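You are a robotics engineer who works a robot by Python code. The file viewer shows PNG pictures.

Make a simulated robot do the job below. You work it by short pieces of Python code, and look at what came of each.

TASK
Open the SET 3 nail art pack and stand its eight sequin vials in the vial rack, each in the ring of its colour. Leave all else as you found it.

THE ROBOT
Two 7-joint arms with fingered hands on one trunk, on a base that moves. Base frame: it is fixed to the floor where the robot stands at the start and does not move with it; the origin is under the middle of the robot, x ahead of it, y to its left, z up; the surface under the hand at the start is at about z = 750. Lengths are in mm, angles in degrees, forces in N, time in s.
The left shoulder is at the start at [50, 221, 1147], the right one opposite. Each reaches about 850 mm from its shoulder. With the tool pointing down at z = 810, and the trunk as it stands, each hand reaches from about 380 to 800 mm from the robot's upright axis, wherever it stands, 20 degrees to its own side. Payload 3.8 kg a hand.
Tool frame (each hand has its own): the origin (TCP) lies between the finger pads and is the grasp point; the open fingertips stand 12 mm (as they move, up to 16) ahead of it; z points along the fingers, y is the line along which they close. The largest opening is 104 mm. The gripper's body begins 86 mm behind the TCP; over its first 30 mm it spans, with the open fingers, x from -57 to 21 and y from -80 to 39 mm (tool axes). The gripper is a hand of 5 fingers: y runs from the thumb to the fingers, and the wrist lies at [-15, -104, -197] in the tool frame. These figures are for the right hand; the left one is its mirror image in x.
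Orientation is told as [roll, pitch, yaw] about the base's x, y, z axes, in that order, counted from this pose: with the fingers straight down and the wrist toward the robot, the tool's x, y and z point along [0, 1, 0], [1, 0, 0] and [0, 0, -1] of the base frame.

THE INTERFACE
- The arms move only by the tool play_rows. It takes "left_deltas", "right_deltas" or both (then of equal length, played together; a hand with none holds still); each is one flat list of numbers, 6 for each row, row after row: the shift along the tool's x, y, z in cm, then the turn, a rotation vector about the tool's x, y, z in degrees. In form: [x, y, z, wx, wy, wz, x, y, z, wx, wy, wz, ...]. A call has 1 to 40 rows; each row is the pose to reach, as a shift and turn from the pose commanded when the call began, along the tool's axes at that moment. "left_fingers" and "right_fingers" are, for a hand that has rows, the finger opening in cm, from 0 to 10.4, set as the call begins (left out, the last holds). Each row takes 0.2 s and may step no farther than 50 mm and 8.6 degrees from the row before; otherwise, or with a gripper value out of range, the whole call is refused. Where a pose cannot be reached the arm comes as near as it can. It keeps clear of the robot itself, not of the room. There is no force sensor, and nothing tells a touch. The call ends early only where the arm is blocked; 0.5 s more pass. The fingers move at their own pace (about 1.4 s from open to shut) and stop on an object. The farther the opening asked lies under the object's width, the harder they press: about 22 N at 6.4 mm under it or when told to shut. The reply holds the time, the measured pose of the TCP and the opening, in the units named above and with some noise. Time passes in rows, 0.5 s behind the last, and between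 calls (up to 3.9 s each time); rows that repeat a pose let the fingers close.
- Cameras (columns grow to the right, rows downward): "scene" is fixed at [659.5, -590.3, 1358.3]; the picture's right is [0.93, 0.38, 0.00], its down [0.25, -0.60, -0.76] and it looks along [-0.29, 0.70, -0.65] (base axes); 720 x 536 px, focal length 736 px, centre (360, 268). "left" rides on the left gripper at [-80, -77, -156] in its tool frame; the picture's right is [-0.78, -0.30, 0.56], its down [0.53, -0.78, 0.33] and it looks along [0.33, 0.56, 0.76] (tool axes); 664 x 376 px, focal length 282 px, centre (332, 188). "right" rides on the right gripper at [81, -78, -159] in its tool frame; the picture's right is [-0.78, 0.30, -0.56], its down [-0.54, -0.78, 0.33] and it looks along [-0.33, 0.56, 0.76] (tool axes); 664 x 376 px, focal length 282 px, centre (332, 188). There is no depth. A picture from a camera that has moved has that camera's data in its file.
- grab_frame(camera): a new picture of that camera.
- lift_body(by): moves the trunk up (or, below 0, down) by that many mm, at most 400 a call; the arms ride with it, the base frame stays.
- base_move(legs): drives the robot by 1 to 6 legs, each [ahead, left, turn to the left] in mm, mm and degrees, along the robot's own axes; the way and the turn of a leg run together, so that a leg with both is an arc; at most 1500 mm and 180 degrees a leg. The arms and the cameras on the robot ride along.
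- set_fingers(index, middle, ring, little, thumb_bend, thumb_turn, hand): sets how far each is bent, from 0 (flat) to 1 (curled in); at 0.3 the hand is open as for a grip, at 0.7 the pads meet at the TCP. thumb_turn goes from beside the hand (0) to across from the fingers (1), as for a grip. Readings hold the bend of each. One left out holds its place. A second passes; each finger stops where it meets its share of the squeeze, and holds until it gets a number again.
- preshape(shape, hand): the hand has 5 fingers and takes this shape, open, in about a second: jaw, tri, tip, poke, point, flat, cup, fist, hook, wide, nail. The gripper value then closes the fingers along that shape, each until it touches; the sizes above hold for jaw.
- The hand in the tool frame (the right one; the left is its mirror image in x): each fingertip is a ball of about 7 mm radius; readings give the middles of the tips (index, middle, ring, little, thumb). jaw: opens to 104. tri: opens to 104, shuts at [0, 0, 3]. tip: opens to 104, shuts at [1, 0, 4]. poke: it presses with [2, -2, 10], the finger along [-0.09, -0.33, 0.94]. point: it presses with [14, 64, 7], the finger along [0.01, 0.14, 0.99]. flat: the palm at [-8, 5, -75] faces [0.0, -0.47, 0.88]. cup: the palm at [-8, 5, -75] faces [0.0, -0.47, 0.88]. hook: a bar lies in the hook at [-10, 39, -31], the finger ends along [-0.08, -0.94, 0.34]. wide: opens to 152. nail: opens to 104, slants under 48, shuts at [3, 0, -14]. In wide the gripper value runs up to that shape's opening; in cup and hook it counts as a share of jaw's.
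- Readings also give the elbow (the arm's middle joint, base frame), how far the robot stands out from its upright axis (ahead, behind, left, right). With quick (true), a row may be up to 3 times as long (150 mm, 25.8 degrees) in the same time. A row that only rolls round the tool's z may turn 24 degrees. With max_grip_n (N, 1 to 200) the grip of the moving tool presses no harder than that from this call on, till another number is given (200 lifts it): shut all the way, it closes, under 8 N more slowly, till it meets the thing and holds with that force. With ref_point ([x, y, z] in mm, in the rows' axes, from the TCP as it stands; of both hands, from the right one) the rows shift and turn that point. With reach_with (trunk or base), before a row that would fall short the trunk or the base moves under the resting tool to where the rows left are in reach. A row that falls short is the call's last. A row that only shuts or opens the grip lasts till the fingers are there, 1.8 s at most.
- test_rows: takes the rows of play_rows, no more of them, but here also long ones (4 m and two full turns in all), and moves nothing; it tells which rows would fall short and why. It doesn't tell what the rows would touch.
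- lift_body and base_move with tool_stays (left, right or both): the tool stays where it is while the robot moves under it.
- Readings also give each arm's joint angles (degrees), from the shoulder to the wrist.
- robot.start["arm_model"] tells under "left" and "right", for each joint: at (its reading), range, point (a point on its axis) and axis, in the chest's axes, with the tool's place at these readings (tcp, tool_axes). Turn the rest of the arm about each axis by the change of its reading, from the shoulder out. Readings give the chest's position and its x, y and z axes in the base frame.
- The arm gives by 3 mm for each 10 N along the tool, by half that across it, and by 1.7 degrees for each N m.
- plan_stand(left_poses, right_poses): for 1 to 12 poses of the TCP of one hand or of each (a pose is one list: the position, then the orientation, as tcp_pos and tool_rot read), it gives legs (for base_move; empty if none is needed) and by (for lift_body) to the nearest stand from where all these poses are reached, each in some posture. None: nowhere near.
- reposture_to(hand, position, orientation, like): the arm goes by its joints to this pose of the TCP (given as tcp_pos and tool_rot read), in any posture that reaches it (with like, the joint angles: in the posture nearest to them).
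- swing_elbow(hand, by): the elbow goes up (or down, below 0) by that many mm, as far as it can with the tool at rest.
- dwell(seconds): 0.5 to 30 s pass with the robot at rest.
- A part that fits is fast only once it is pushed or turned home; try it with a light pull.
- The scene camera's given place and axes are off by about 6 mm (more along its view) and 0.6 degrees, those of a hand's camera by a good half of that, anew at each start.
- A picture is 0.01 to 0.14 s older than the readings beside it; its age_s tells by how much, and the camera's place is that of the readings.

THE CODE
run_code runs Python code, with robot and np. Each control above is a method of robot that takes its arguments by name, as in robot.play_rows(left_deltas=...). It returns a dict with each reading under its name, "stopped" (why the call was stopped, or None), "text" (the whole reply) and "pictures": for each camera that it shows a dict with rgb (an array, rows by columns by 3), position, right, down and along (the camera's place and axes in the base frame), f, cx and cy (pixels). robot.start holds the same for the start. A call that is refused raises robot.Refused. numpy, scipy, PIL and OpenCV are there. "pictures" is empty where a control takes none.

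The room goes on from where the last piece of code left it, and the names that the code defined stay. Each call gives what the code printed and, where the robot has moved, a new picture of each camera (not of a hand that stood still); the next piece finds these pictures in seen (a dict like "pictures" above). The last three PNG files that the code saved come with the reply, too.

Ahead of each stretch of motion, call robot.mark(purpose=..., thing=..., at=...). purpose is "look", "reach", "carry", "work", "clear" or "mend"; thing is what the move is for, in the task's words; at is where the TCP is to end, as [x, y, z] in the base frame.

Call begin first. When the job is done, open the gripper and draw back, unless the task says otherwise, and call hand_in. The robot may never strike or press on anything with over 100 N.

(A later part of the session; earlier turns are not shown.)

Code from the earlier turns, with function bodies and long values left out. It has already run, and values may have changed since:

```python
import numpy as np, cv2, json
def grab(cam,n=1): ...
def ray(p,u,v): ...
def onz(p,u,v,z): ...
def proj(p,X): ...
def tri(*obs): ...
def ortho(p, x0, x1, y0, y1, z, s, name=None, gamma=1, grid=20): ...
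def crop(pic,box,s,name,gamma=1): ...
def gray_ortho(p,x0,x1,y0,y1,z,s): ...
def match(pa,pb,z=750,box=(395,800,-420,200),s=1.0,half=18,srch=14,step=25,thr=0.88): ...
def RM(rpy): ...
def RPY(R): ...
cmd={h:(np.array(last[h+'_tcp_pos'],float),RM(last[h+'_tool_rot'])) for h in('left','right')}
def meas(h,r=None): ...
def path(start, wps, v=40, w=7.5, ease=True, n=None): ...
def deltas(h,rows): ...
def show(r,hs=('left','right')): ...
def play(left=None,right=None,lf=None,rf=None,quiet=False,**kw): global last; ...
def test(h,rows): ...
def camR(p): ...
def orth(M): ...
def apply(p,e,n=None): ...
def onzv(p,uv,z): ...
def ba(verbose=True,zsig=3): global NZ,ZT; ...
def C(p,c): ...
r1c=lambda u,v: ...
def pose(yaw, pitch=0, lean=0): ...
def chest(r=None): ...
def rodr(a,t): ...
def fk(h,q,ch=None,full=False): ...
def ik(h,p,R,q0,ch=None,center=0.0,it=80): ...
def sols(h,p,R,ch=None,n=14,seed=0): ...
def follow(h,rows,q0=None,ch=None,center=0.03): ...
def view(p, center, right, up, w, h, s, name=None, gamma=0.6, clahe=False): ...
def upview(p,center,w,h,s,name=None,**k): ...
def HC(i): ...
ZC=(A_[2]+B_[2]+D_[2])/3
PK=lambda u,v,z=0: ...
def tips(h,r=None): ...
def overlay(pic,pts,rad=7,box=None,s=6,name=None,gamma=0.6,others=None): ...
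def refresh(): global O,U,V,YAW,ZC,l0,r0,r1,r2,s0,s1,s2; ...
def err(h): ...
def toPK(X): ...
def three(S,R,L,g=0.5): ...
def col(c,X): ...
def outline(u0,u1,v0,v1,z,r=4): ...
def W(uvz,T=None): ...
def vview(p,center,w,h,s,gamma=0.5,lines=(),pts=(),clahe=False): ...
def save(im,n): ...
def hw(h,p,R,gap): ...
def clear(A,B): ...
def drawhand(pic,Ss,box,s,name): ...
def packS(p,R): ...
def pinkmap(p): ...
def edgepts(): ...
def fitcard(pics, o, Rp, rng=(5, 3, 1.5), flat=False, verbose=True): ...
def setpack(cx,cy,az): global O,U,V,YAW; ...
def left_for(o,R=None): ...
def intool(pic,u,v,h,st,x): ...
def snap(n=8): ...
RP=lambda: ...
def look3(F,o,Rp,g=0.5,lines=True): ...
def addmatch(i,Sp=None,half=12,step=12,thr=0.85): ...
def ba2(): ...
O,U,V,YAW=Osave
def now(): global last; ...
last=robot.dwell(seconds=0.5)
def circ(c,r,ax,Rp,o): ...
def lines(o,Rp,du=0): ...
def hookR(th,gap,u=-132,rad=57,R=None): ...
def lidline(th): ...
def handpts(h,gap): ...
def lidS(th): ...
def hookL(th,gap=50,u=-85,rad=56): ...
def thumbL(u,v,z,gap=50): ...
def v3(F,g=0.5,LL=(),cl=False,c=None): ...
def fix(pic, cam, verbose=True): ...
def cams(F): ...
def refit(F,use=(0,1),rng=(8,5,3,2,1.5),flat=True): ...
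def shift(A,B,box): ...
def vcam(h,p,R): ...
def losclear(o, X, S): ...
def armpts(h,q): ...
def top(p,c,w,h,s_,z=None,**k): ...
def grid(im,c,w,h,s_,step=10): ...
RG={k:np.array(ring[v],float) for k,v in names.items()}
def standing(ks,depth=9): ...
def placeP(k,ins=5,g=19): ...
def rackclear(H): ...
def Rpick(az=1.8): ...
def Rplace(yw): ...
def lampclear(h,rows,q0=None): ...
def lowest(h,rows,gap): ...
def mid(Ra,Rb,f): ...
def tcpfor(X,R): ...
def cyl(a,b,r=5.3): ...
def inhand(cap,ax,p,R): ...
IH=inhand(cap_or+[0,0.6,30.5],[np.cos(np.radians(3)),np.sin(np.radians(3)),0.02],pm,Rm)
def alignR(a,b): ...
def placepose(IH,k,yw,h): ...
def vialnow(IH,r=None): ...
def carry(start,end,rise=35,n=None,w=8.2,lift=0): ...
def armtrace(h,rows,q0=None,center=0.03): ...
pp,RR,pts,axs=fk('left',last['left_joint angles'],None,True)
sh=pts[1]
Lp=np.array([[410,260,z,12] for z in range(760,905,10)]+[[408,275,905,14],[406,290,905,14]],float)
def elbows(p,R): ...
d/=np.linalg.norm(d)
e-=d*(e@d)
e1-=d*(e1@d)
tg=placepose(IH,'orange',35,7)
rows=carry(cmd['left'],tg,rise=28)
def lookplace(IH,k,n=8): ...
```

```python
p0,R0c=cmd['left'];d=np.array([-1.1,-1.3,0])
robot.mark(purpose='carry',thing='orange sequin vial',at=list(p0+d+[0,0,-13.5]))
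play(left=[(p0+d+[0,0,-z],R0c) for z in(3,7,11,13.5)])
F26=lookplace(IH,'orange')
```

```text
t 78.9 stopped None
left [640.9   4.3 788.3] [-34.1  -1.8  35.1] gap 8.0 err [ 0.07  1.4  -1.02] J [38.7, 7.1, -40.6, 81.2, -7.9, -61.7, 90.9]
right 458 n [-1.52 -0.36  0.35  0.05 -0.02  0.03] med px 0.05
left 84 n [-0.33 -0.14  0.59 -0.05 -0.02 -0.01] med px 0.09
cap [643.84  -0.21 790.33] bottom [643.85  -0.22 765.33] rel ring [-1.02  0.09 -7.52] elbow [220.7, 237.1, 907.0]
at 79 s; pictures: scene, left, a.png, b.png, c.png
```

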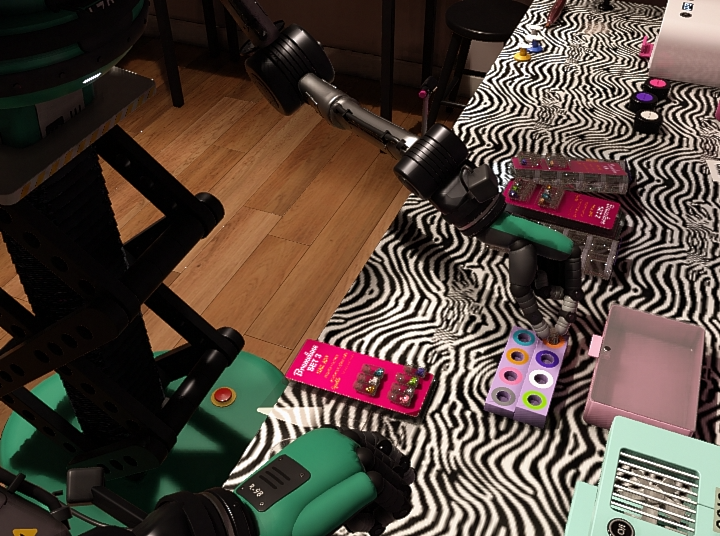

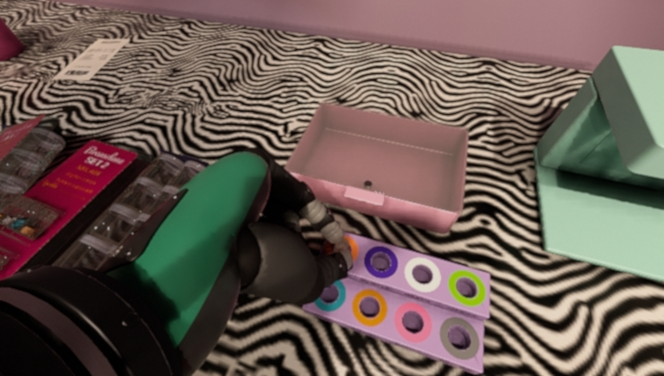

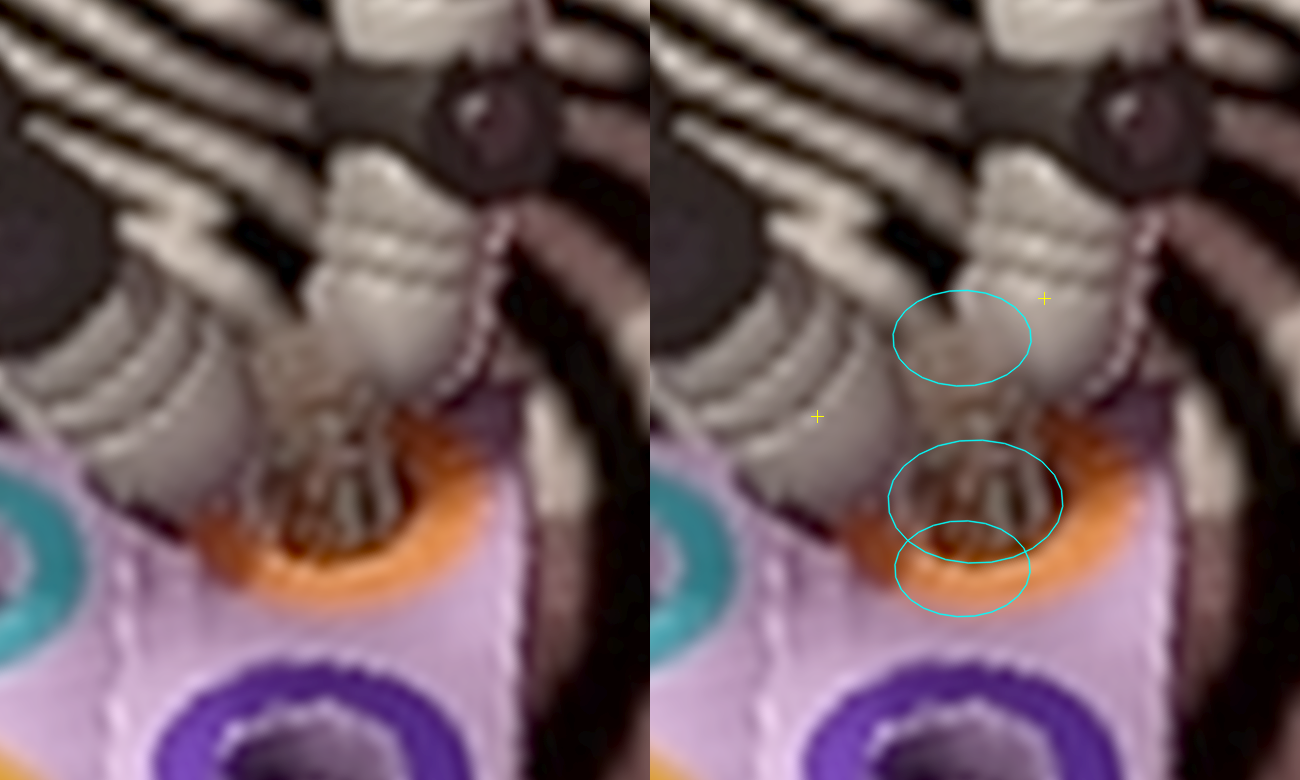

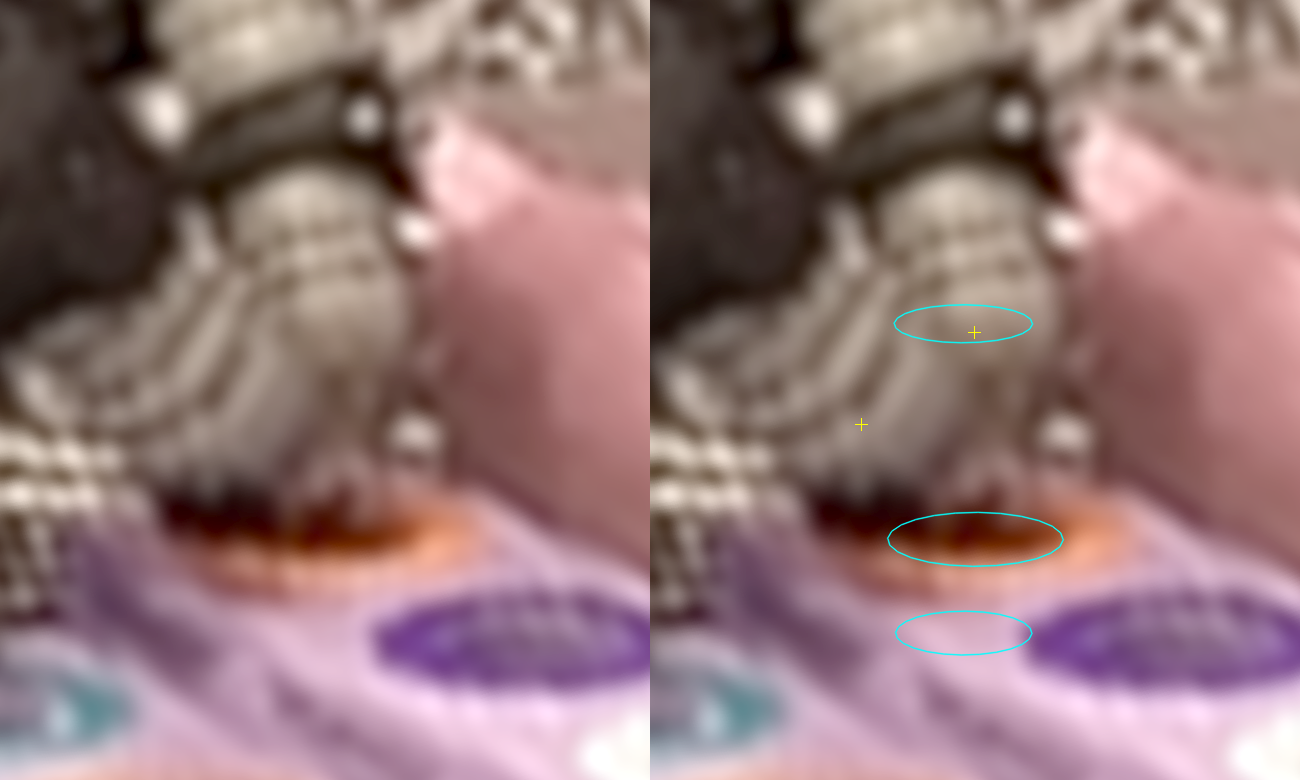

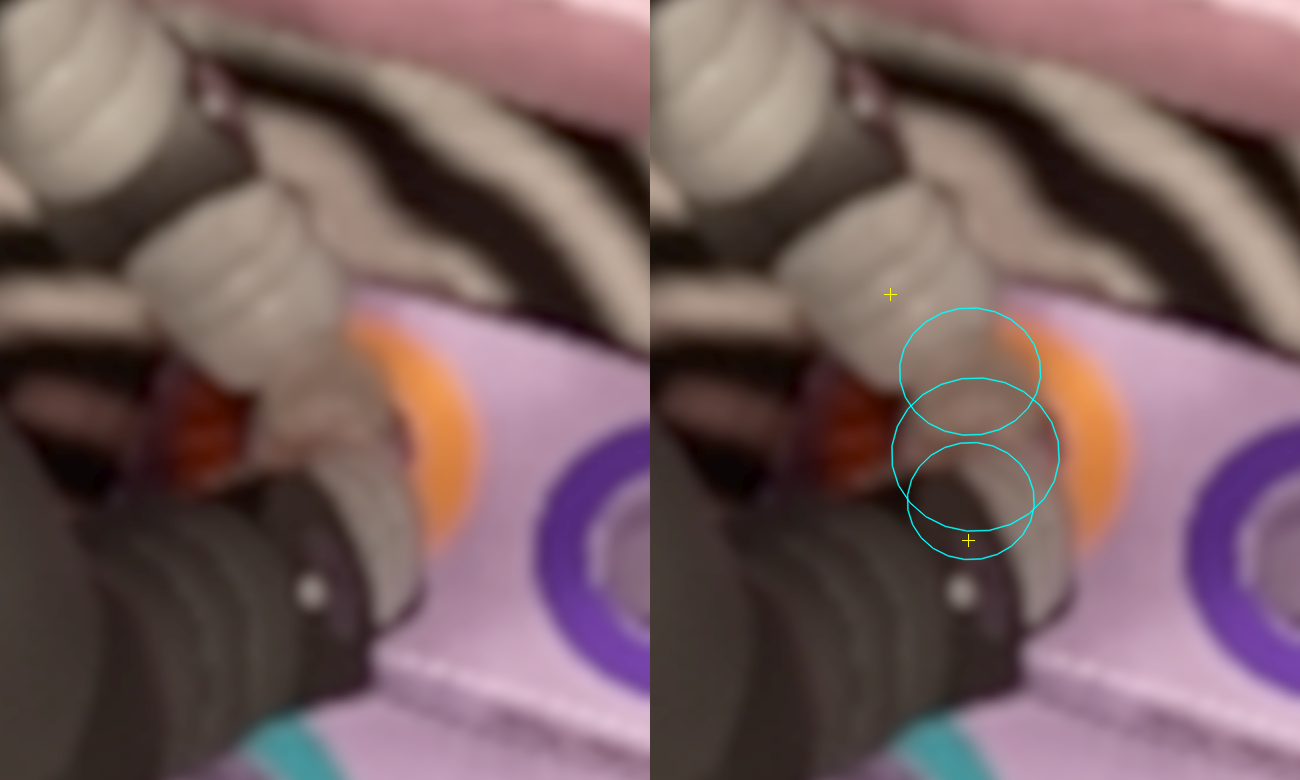

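```python
placed=['orange']
VP={'teal':(-74,37.0),'white':(-74.3,23.6),'gold':(-74,11.2),'purple':(-32,52.3),'green':(-36,37.5),'silver':(-36,23.7),'pink':(-36.3,11.0)}
def lying(ks): return np.array([np.r_[PK(VP[k][0]+t,VP[k][1],5.4),r] for k in ks for t,r in((3.5,4.8),(8,5),(13,5.4),(17,5.4),(21,5.4))])
def idxpose(X,R,gap=19): return np.array(X)-R@np.array([-1.2,gap/2+7.2,3.9]),R
def back(end,up=24,rise=22):
    p0,Ra=cmd['left'];rows=[(p0+[0,0,5],Ra),(p0+[0,0,15],Ra)]
    return rows+carry((p0+[0,0,up],Ra),end,rise=rise)
def check(rows,gap,stand=None,ly=()):
    st=standing(stand if stand is not None else placed,depth=6)
    print('n',len(rows),'lamp',min(min(elbows(p,R)[1]) for p,R in rows),'standing',[round(clear(hw('left',p,R,gap),st)) for p,R in rows])
    print('low',lowest('left',rows,gap))
    if ly: print('lying',[round(clear(hw('left',p,R,gap),lying(ly))) for p,R in rows])
    print(robot.test_rows(left_deltas=deltas('left',rows))['text'].split('\n')[0])
Rpull=pose(1.8-90,0,-30)
hovp=idxpose(PK(-42.5,23.6,25),Rpull)
rows=back(hovp);check(rows,19,ly=list(VP))
for z in(14.3,13.3):
    for u in(-42.3,-50,-60): print(z,u,round(clear(hw('left',*idxpose(PK(u,23.6,z),Rpull),19),lying([k for k in VP if k!='white'])),1))
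```

```text
n 21 lamp 92 standing [3, 7, 17, 18, 19, 24, 31, 42, 55, 70, 86, 97, 109, 121, 133, 145, 155, 161, 161, 160, 160]
low [35, 45, 57, 58, 59, 60, 60, 60, 60, 59, 58, 57, 56, 54, 52, 49, 47, 44, 40, 36, 29]
lying [113, 117, 121, 118, 112, 106, 98, 87, 76, 66, 56, 48, 42, 37, 34, 31, 29, 26, 21, 16, 10]
every row is in reach
14.3 -42.3 1.0
14.3 -50 3.1
14.3 -60 2.7
13.3 -42.3 0.3
13.3 -50 2.5
13.3 -60 2.1
at 79 s; pictures: scene
```

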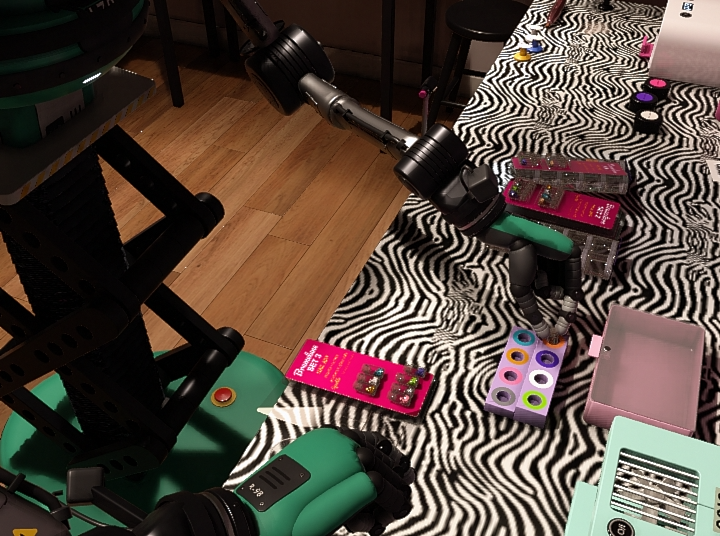

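```python
robot.mark(purpose='clear',thing='orange sequin vial',at=list(cmd['left'][0]+[0,0,24]))
play(left=[cmd['left']],lf=19)
if last['left_finger_gap']>14:
    robot.mark(purpose='reach',thing='white sequin vial',at=list(hovp[0]))
    play(left=rows)
def vl(ks):
    o=[]
    for k in ks: o+=cyl(PK(VP[k][0],VP[k][1],5.4),PK(VP[k][0]+1,VP[k][1],5.4),4.6)[:1]+cyl(PK(VP[k][0]+24,VP[k][1],5.4),PK(VP[k][0]+25,VP[k][1],5.4),5.4)[1:]
    return o
def lookpack(ks,c=None,n=8,w=90,h=62,sc_=11):
    F=snap(n);s,r_,l=cams(F);T=tips('left')[[0,4]];print('tips pk',[toPK(t).round(1) for t in T])
    c=PK(-45,30,8) if c is None else c;LL=vl(ks)+[W(outline(-148,0,0,60,0))]
    for cam,nm in((s,'a.png'),(l,'b.png')):
        save(np.vstack([vview(cam,c,w,h,sc_,0.55),vview(cam,c,w,h,sc_,0.55,LL,T)]),nm)
    save(np.hstack([vview(s,np.array([628,-45,772.]),85,105,8,0.8),vview(r_,np.array([628,-45,772.]),110,105,8,0.8)]),'c.png')
    return F
F27=lookpack(list(VP))
```

```text
t 80.4 stopped None
left [642.4   3.8 788.8] [-34.1  -1.8  35.1] gap 19.4 err [ 1.57  0.9  -0.52] J [38.8, 7.1, -40.6, 81.2, -7.8, -61.7, 90.8]
t 85.1 stopped None
left [ 493.  -103.9  789.8] [ 30.1   0.2 -88. ] gap 19.6 err [ 0.35 -0.86  1.  ] J [71.4, 22.6, -90.2, 97.3, 40.0, -41.4, -10.0]
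right 318 n [-1.62 -0.47  0.47  0.04 -0.02  0.04] med px 0.06
left 155 n [ 0.08  0.82  1.23  0.02 -0.01 -0.1 ] med px 0.11
tips pk [array([-42. ,  23.4,  25.5]), array([-41.7,  55.3,  26.7])]
at 85 s; pictures: scene, left, a.png, b.png, c.png
```

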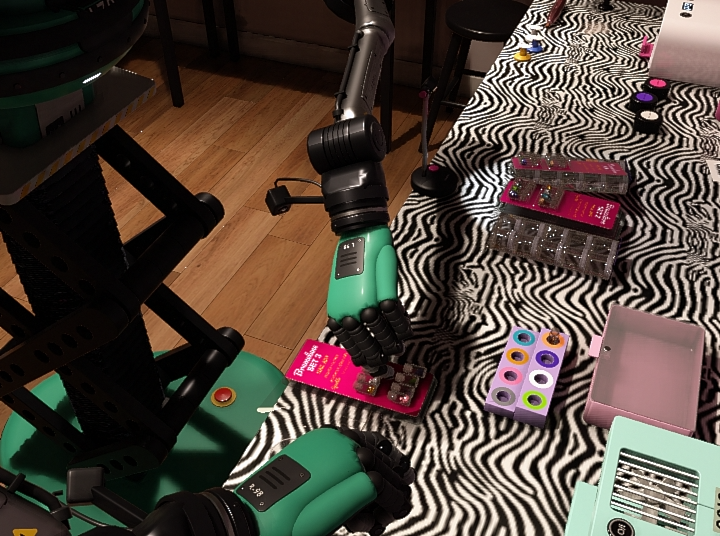

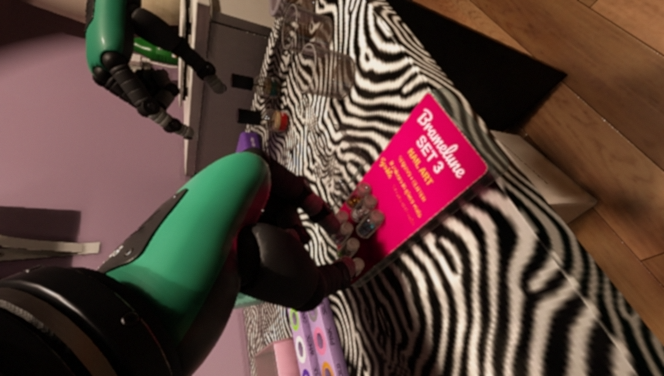

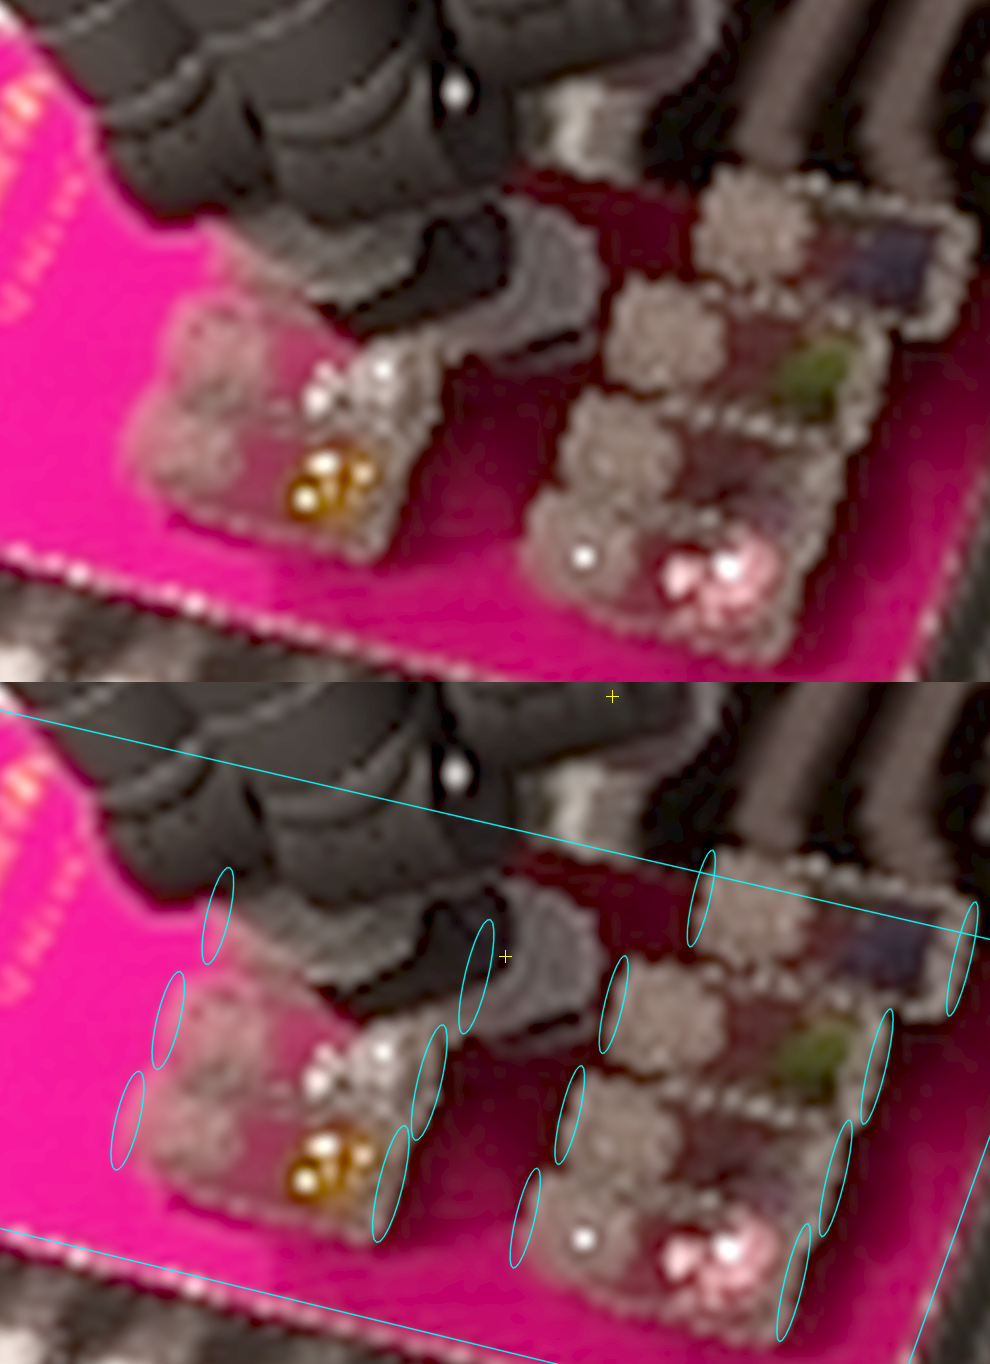

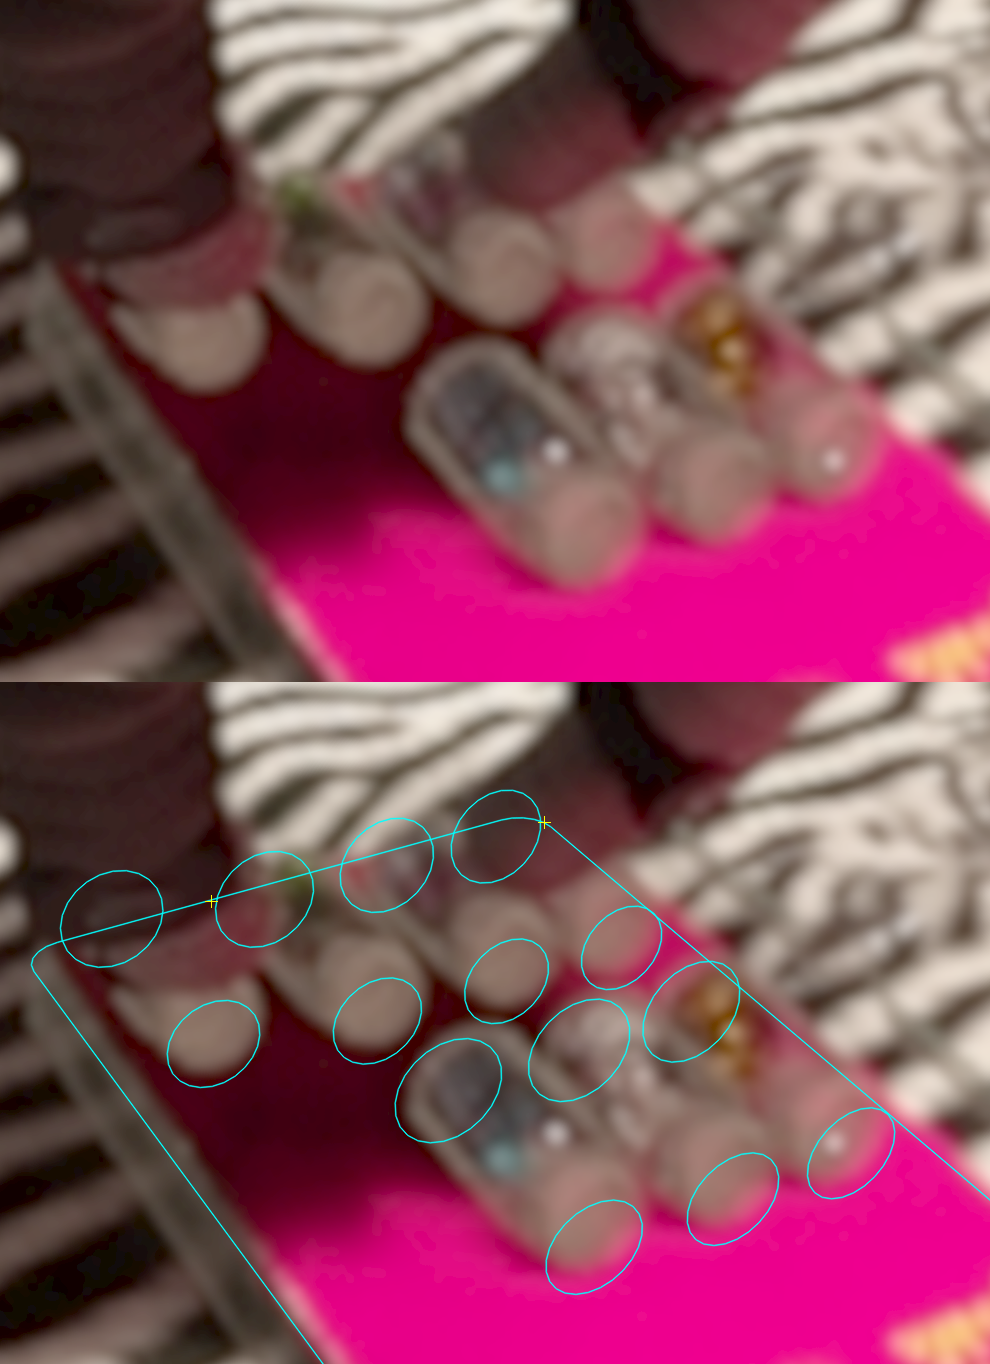

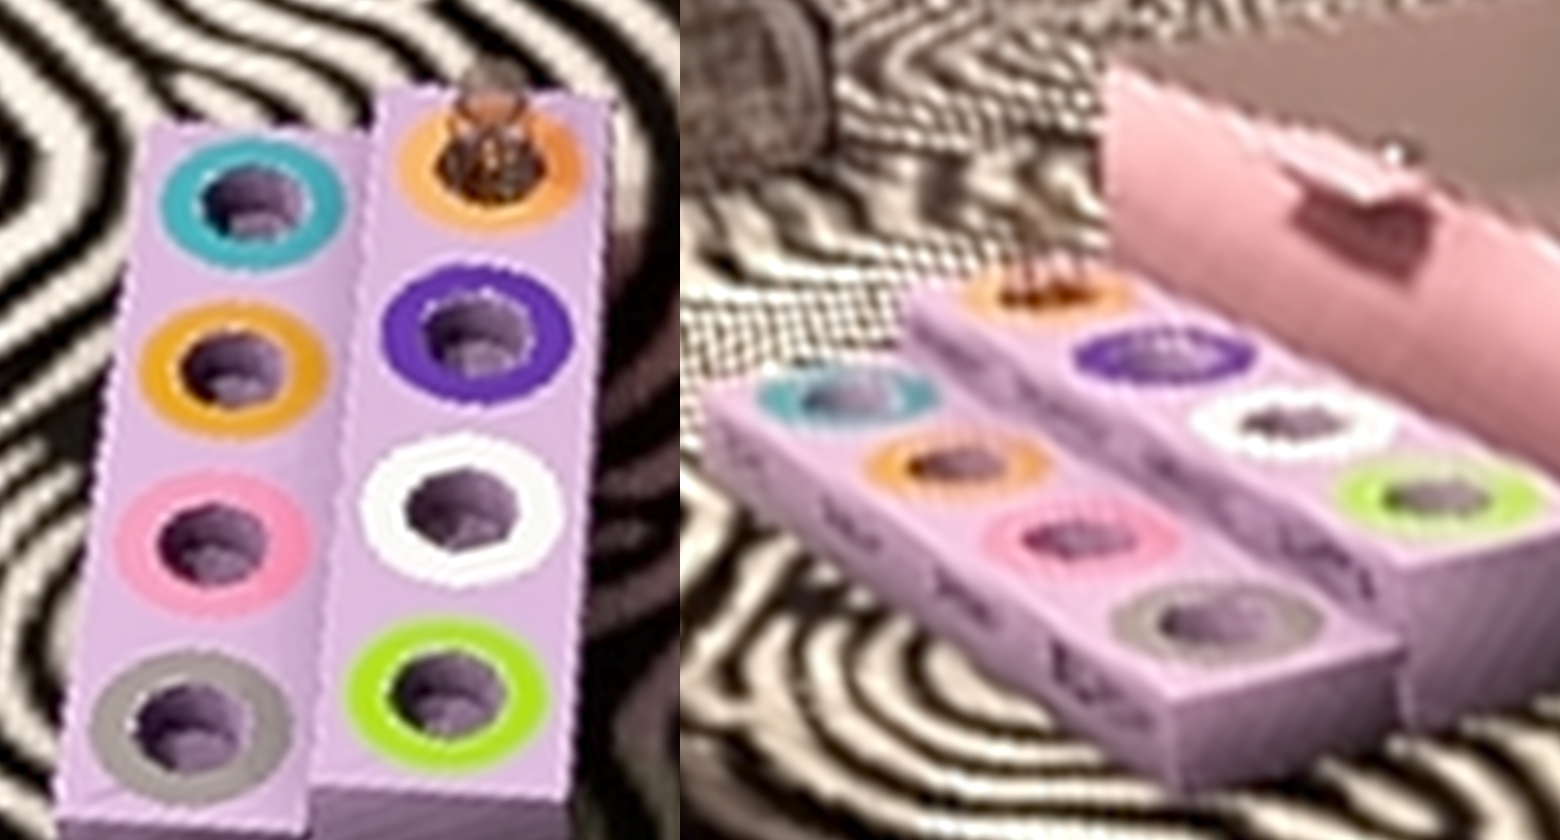

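```python
LV=24.3
for k in VP: VP[k]=(VP[k][0]+0.9,VP[k][1])
e0=np.array([0.4,-0.2,0.5])
pull=[idxpose(PK(u,23.5,z)-e0,Rpull) for u,z in((-42.6,19.5),(-42.8,15.2),(-44.3,13.7),(-48,13.3),(-53,13.3),(-58,13.3),(-60.5,13.3))]
Rk=Rpick();hovw=(tcpfor(PK(-87,23.6,23),Rk),Rk)
off=[idxpose(PK(-60,23.5,18)-e0,Rpull)]+path(idxpose(PK(-60,23.5,22)-e0,Rpull),[hovw],w=7.5)
VP['white']=(-91.7,23.6)
check(pull+off,19,ly=[k for k in VP if k!='white']);print([round(clear(hw('left',p,R,19),lying(['white'])),1) for p,R in off])
robot.mark(purpose='work',thing='white sequin vial',at=list(pull[-1][0]))
play(left=pull)
robot.mark(purpose='reach',thing='white sequin vial',at=list(hovw[0]))
play(left=off)
F28=lookpack(list(VP),c=PK(-62,27,8),w=100)
```

```text
n 13 lamp 118 standing [160, 161, 162, 165, 170, 174, 176, 176, 180, 188, 196, 204, 208]
low [23, 19, 17, 17, 17, 17, 17, 22, 26, 26, 26, 26, 26]
lying [6, 3, 3, 2, 2, 2, 2, 5, 7, 6, 6, 10, 12]
every row is in reach
[np.float64(4.3), np.float64(6.0), np.float64(5.4), np.float64(7.4), np.float64(10.3), np.float64(11.7)]
t 87.0 stopped None
left [ 473.6 -102.9  776.1] [ 30.1   0.1 -88. ] gap 19.6 err [-0.66  0.61 -0.5 ] J [68.5, 23.4, -90.3, 100.0, 35.2, -42.4, -7.2]
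t 88.7 stopped None
left [ 447.3 -121.8  784.6] [ 57.1  -0.2 -88.1] gap 19.6 err [ 0.12 -0.62  0.2 ] J [54.9, 21.8, -92.5, 107.3, -14.5, -50.6, 5.6]
right 464 n [-1.53 -0.38  0.29  0.05 -0.02  0.03] med px 0.05
left 25 n [ 0.29 -1.14 -0.41  0.01 -0.01 -0.02] med px 0.17
tips pk [array([-86.4,   6.9,  21.4]), array([-86.6,  38.8,  22.4])]
at 89 s; pictures: scene, left, a.png, b.png, c.png
```

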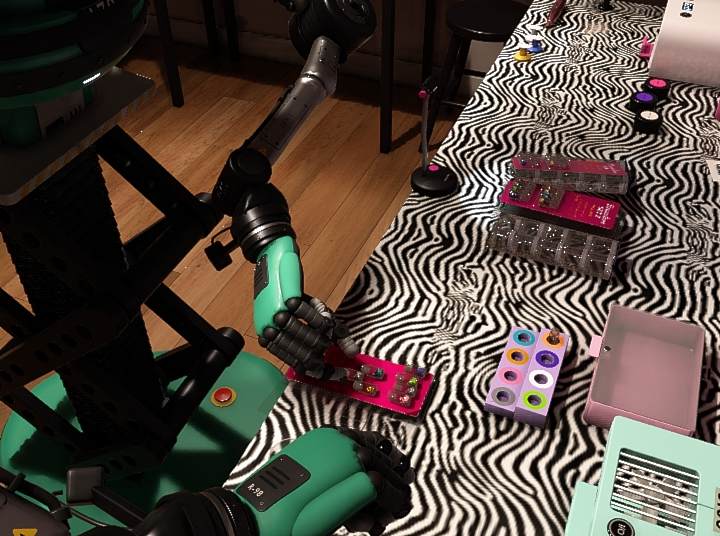

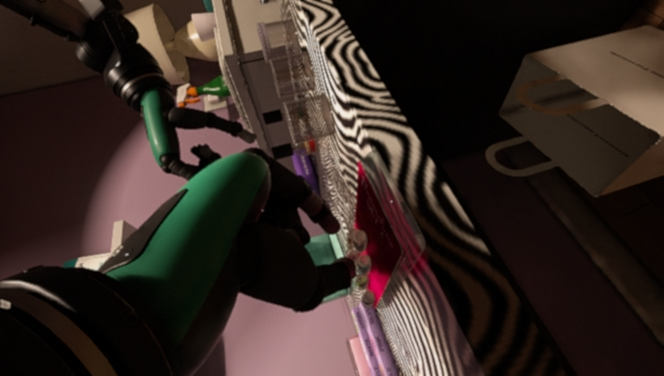

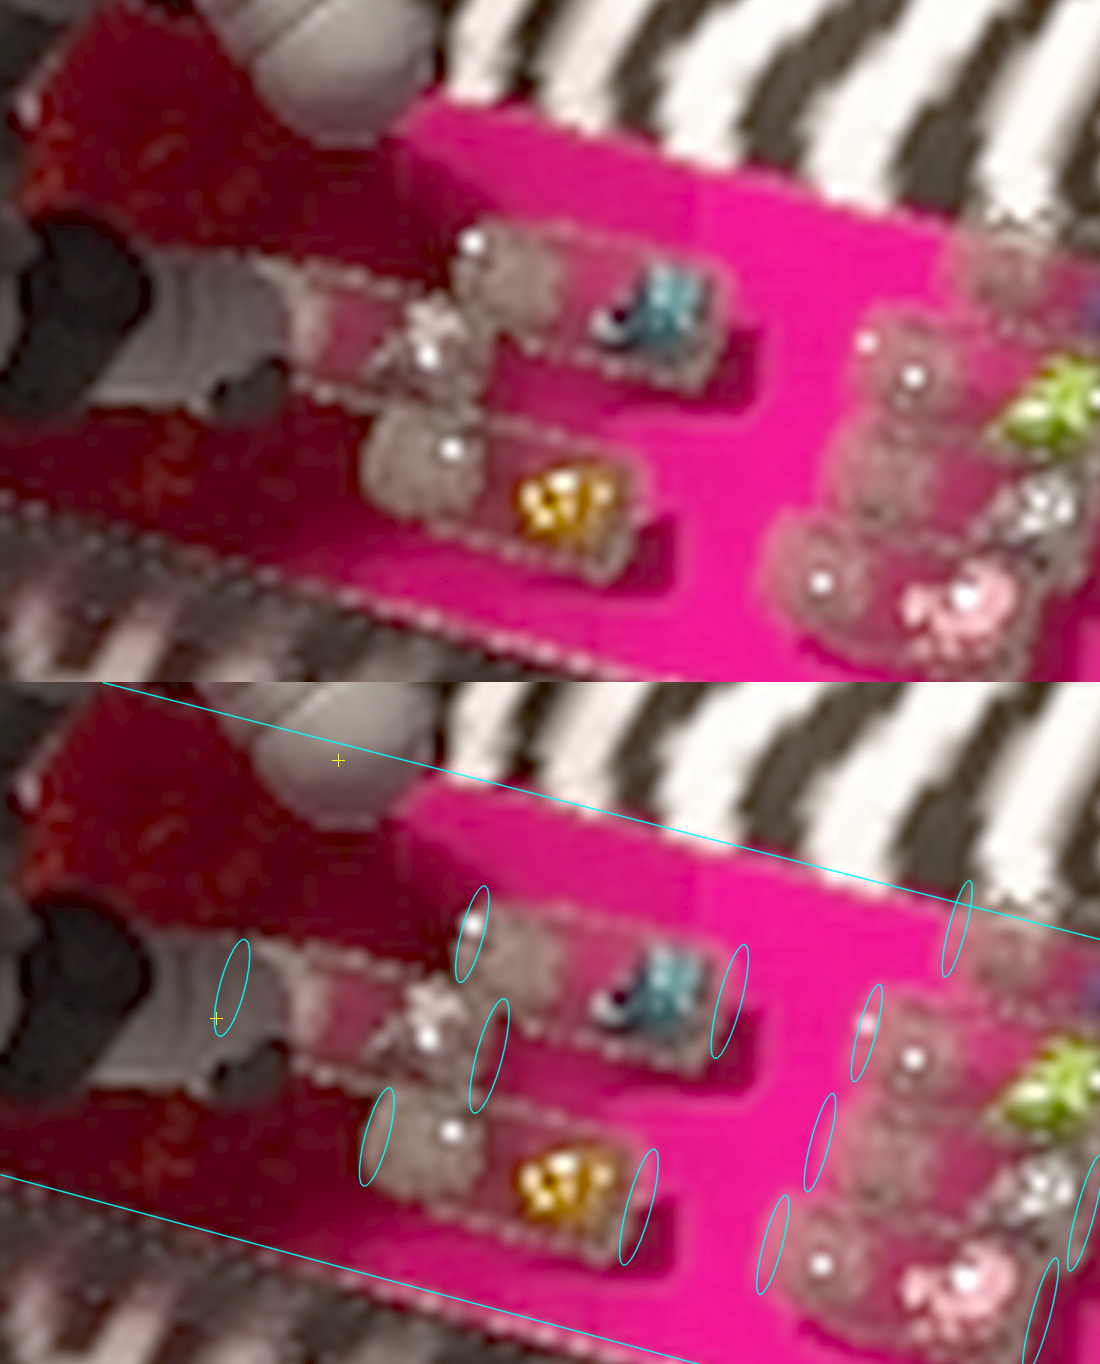

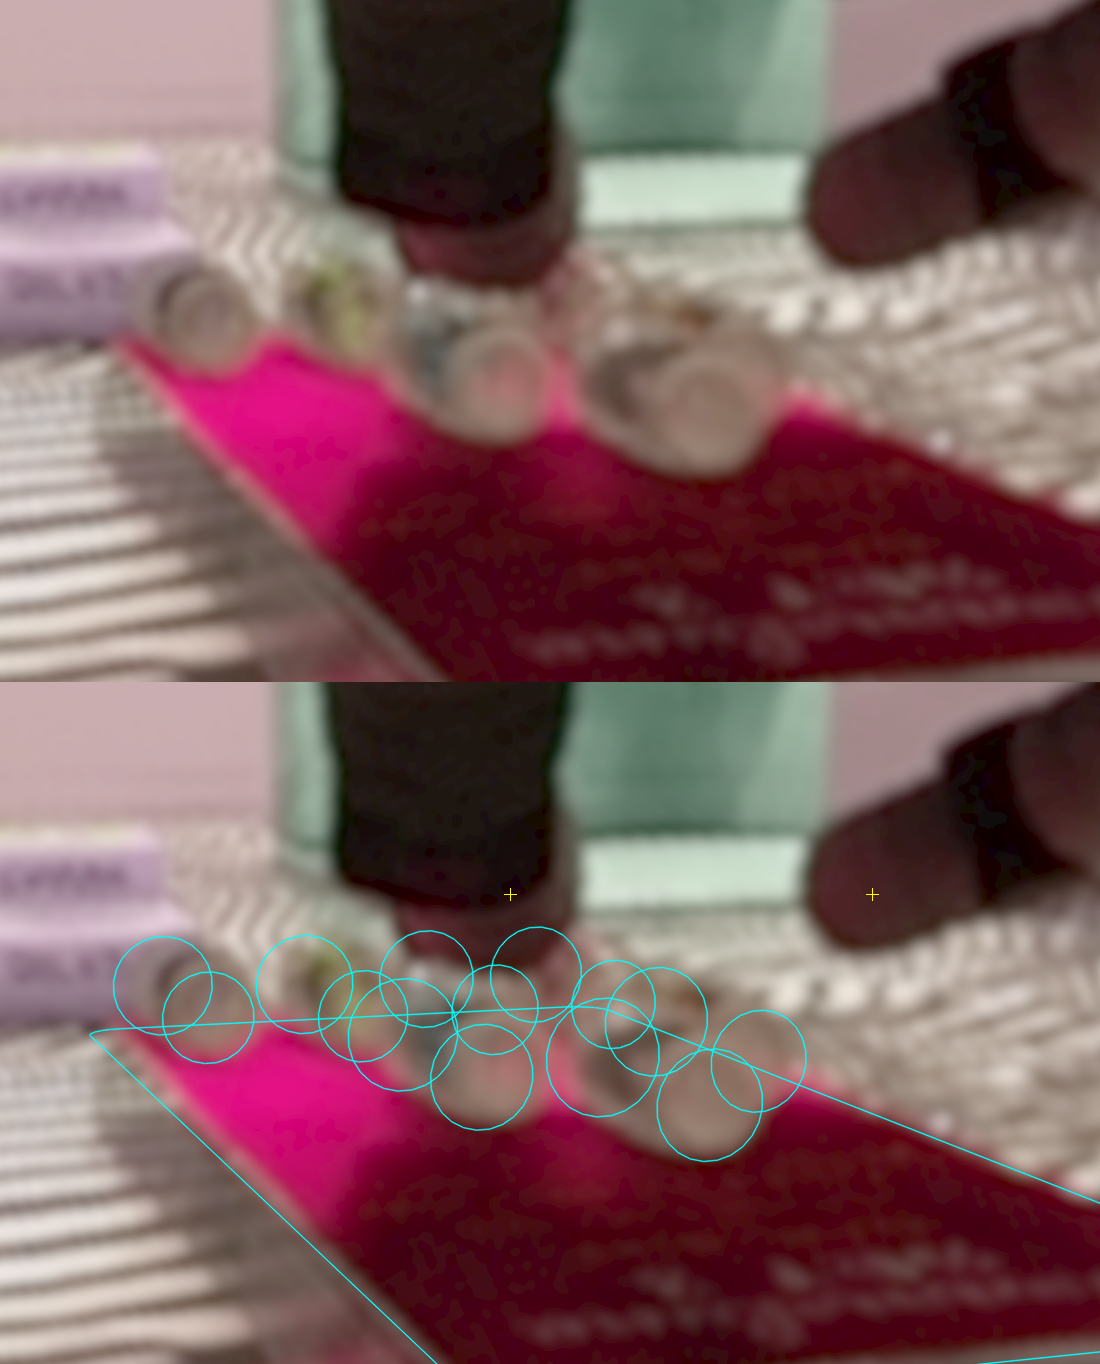

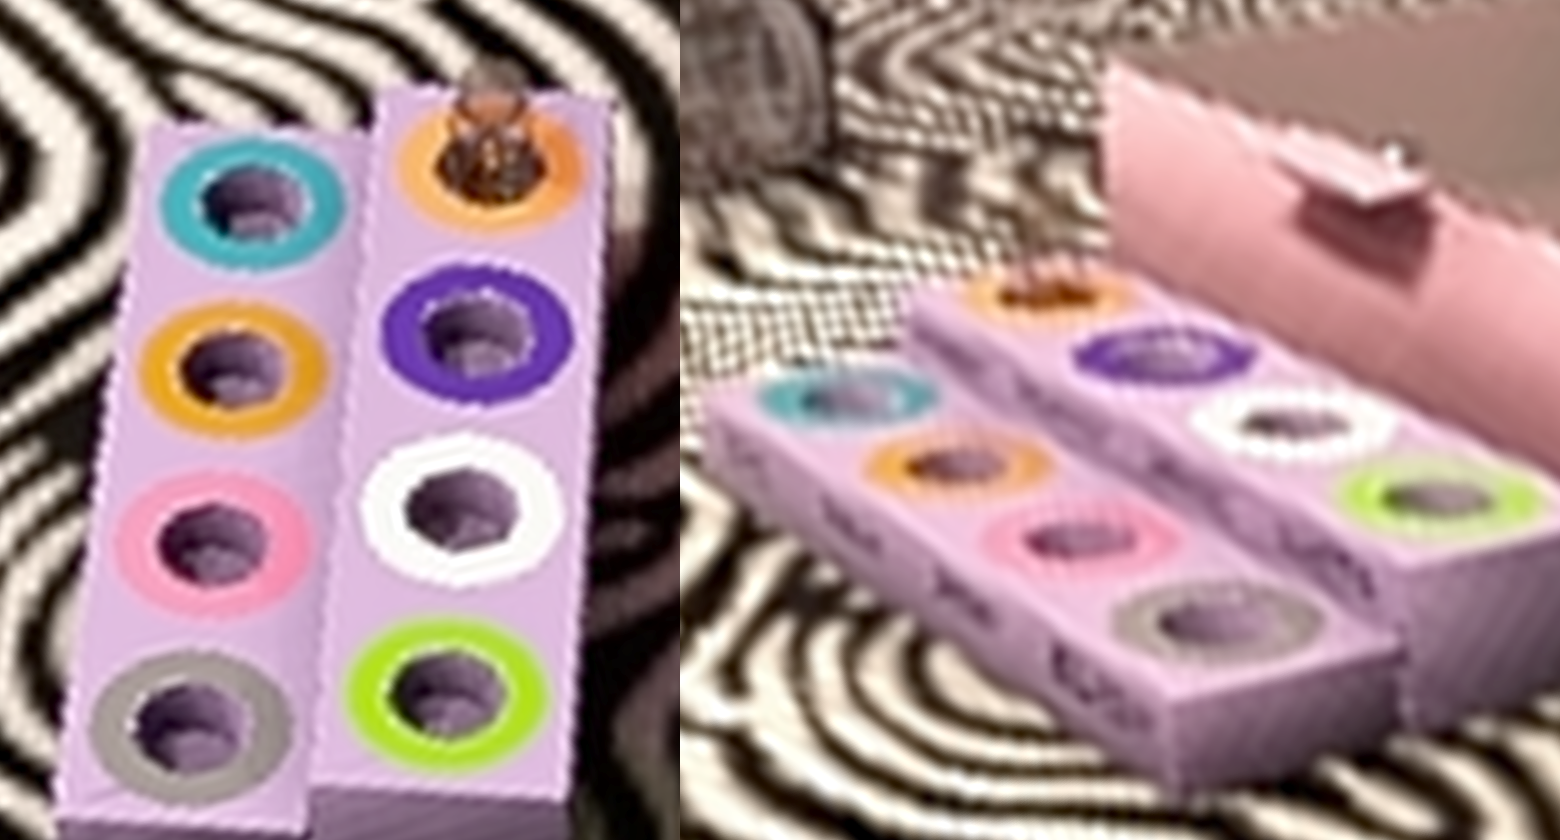

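```python
VP['white']=(-92.3,23.6)
def pinch(k,dv=0,az=1.8,zt=11.3,g=5.0,dvclose=0):
    p0,R0c=cmd['left'];R=Rpick(az);a=np.radians(az);ax=np.array([np.cos(a),np.sin(a),0])
    cap=PK(VP[k][0],VP[k][1],5.4);X=cap+g*ax+dv*V;pg=X-R@np.array([0,0,3.3]);pg[2]=ZC+zt;pg=pg-np.array([0,-0.7,0.3])
    dz=p0[2]-pg[2];robot.mark(purpose='reach',thing=k+' sequin vial',at=list(pg))
    play(left=[(pg+[0,0,dz*0.55],R),(pg+[0,0,dz*0.17],R),(pg,R)])
    print('tips',[toPK(t).round(1) for t in tips('left')[[0,4]]])
    play(left=[(pg+dvclose*V,R)],lf=0,max_grip_n=5)
    print('tips',[toPK(t).round(1) for t in tips('left')[[0,4]]])
    p,Rm=meas('left');IH=inhand(cap,ax,p,Rm);IH['cap'][1]=-0.2;print(IH);return IH
IH=pinch('white')
def lookgrip(IH,n=8):
    F=snap(n);s,r_,l=cams(F);a,b=vialnow(IH);T=tips('left')[[0,4]];LL=cyl(a,b);c=(a+b)/2
    for cam,nm in((s,'a.png'),(l,'b.png'),(r_,'c.png')):
        save(np.hstack([vview(cam,c,60,50,11,0.55),vview(cam,c,60,50,11,0.55,LL,T)]),nm)
    return F
F29=lookgrip(IH)
```

```text
t 89.5 stopped None
left [ 446.2 -121.8  770.4] [ 57.   -0.2 -88.1] gap 19.6 err [-0.34 -1.3  -0.43] J [53.5, 21.5, -92.7, 105.2, -16.5, -49.1, 6.6]
tips [array([-87.5,   6.9,   7.2]), array([-87.7,  38.8,   8.2])]
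t 90.8 stopped None
left [ 446.7 -121.   771.1] [ 57.   -0.2 -88.1] gap 8.2 err [ 0.16 -0.5   0.27] J [53.5, 21.5, -92.7, 105.3, -16.5, -49.1, 6.6]
tips [array([-86.4,  13.8,   8.7]), array([-87.4,  35.5,   9.8])]
{'cap': array([-6.23, -0.2 ,  1.19]), 'ax': array([0.54, 0.  , 0.84])}
right 468 n [-1.52 -0.33  0.37  0.05 -0.02  0.03] med px 0.05
left 13 n [ 0.04  0.28  0.37  0.02  0.   -0.01] med px 0.11
at 93 s; pictures: scene, left, a.png, b.png, c.png
```

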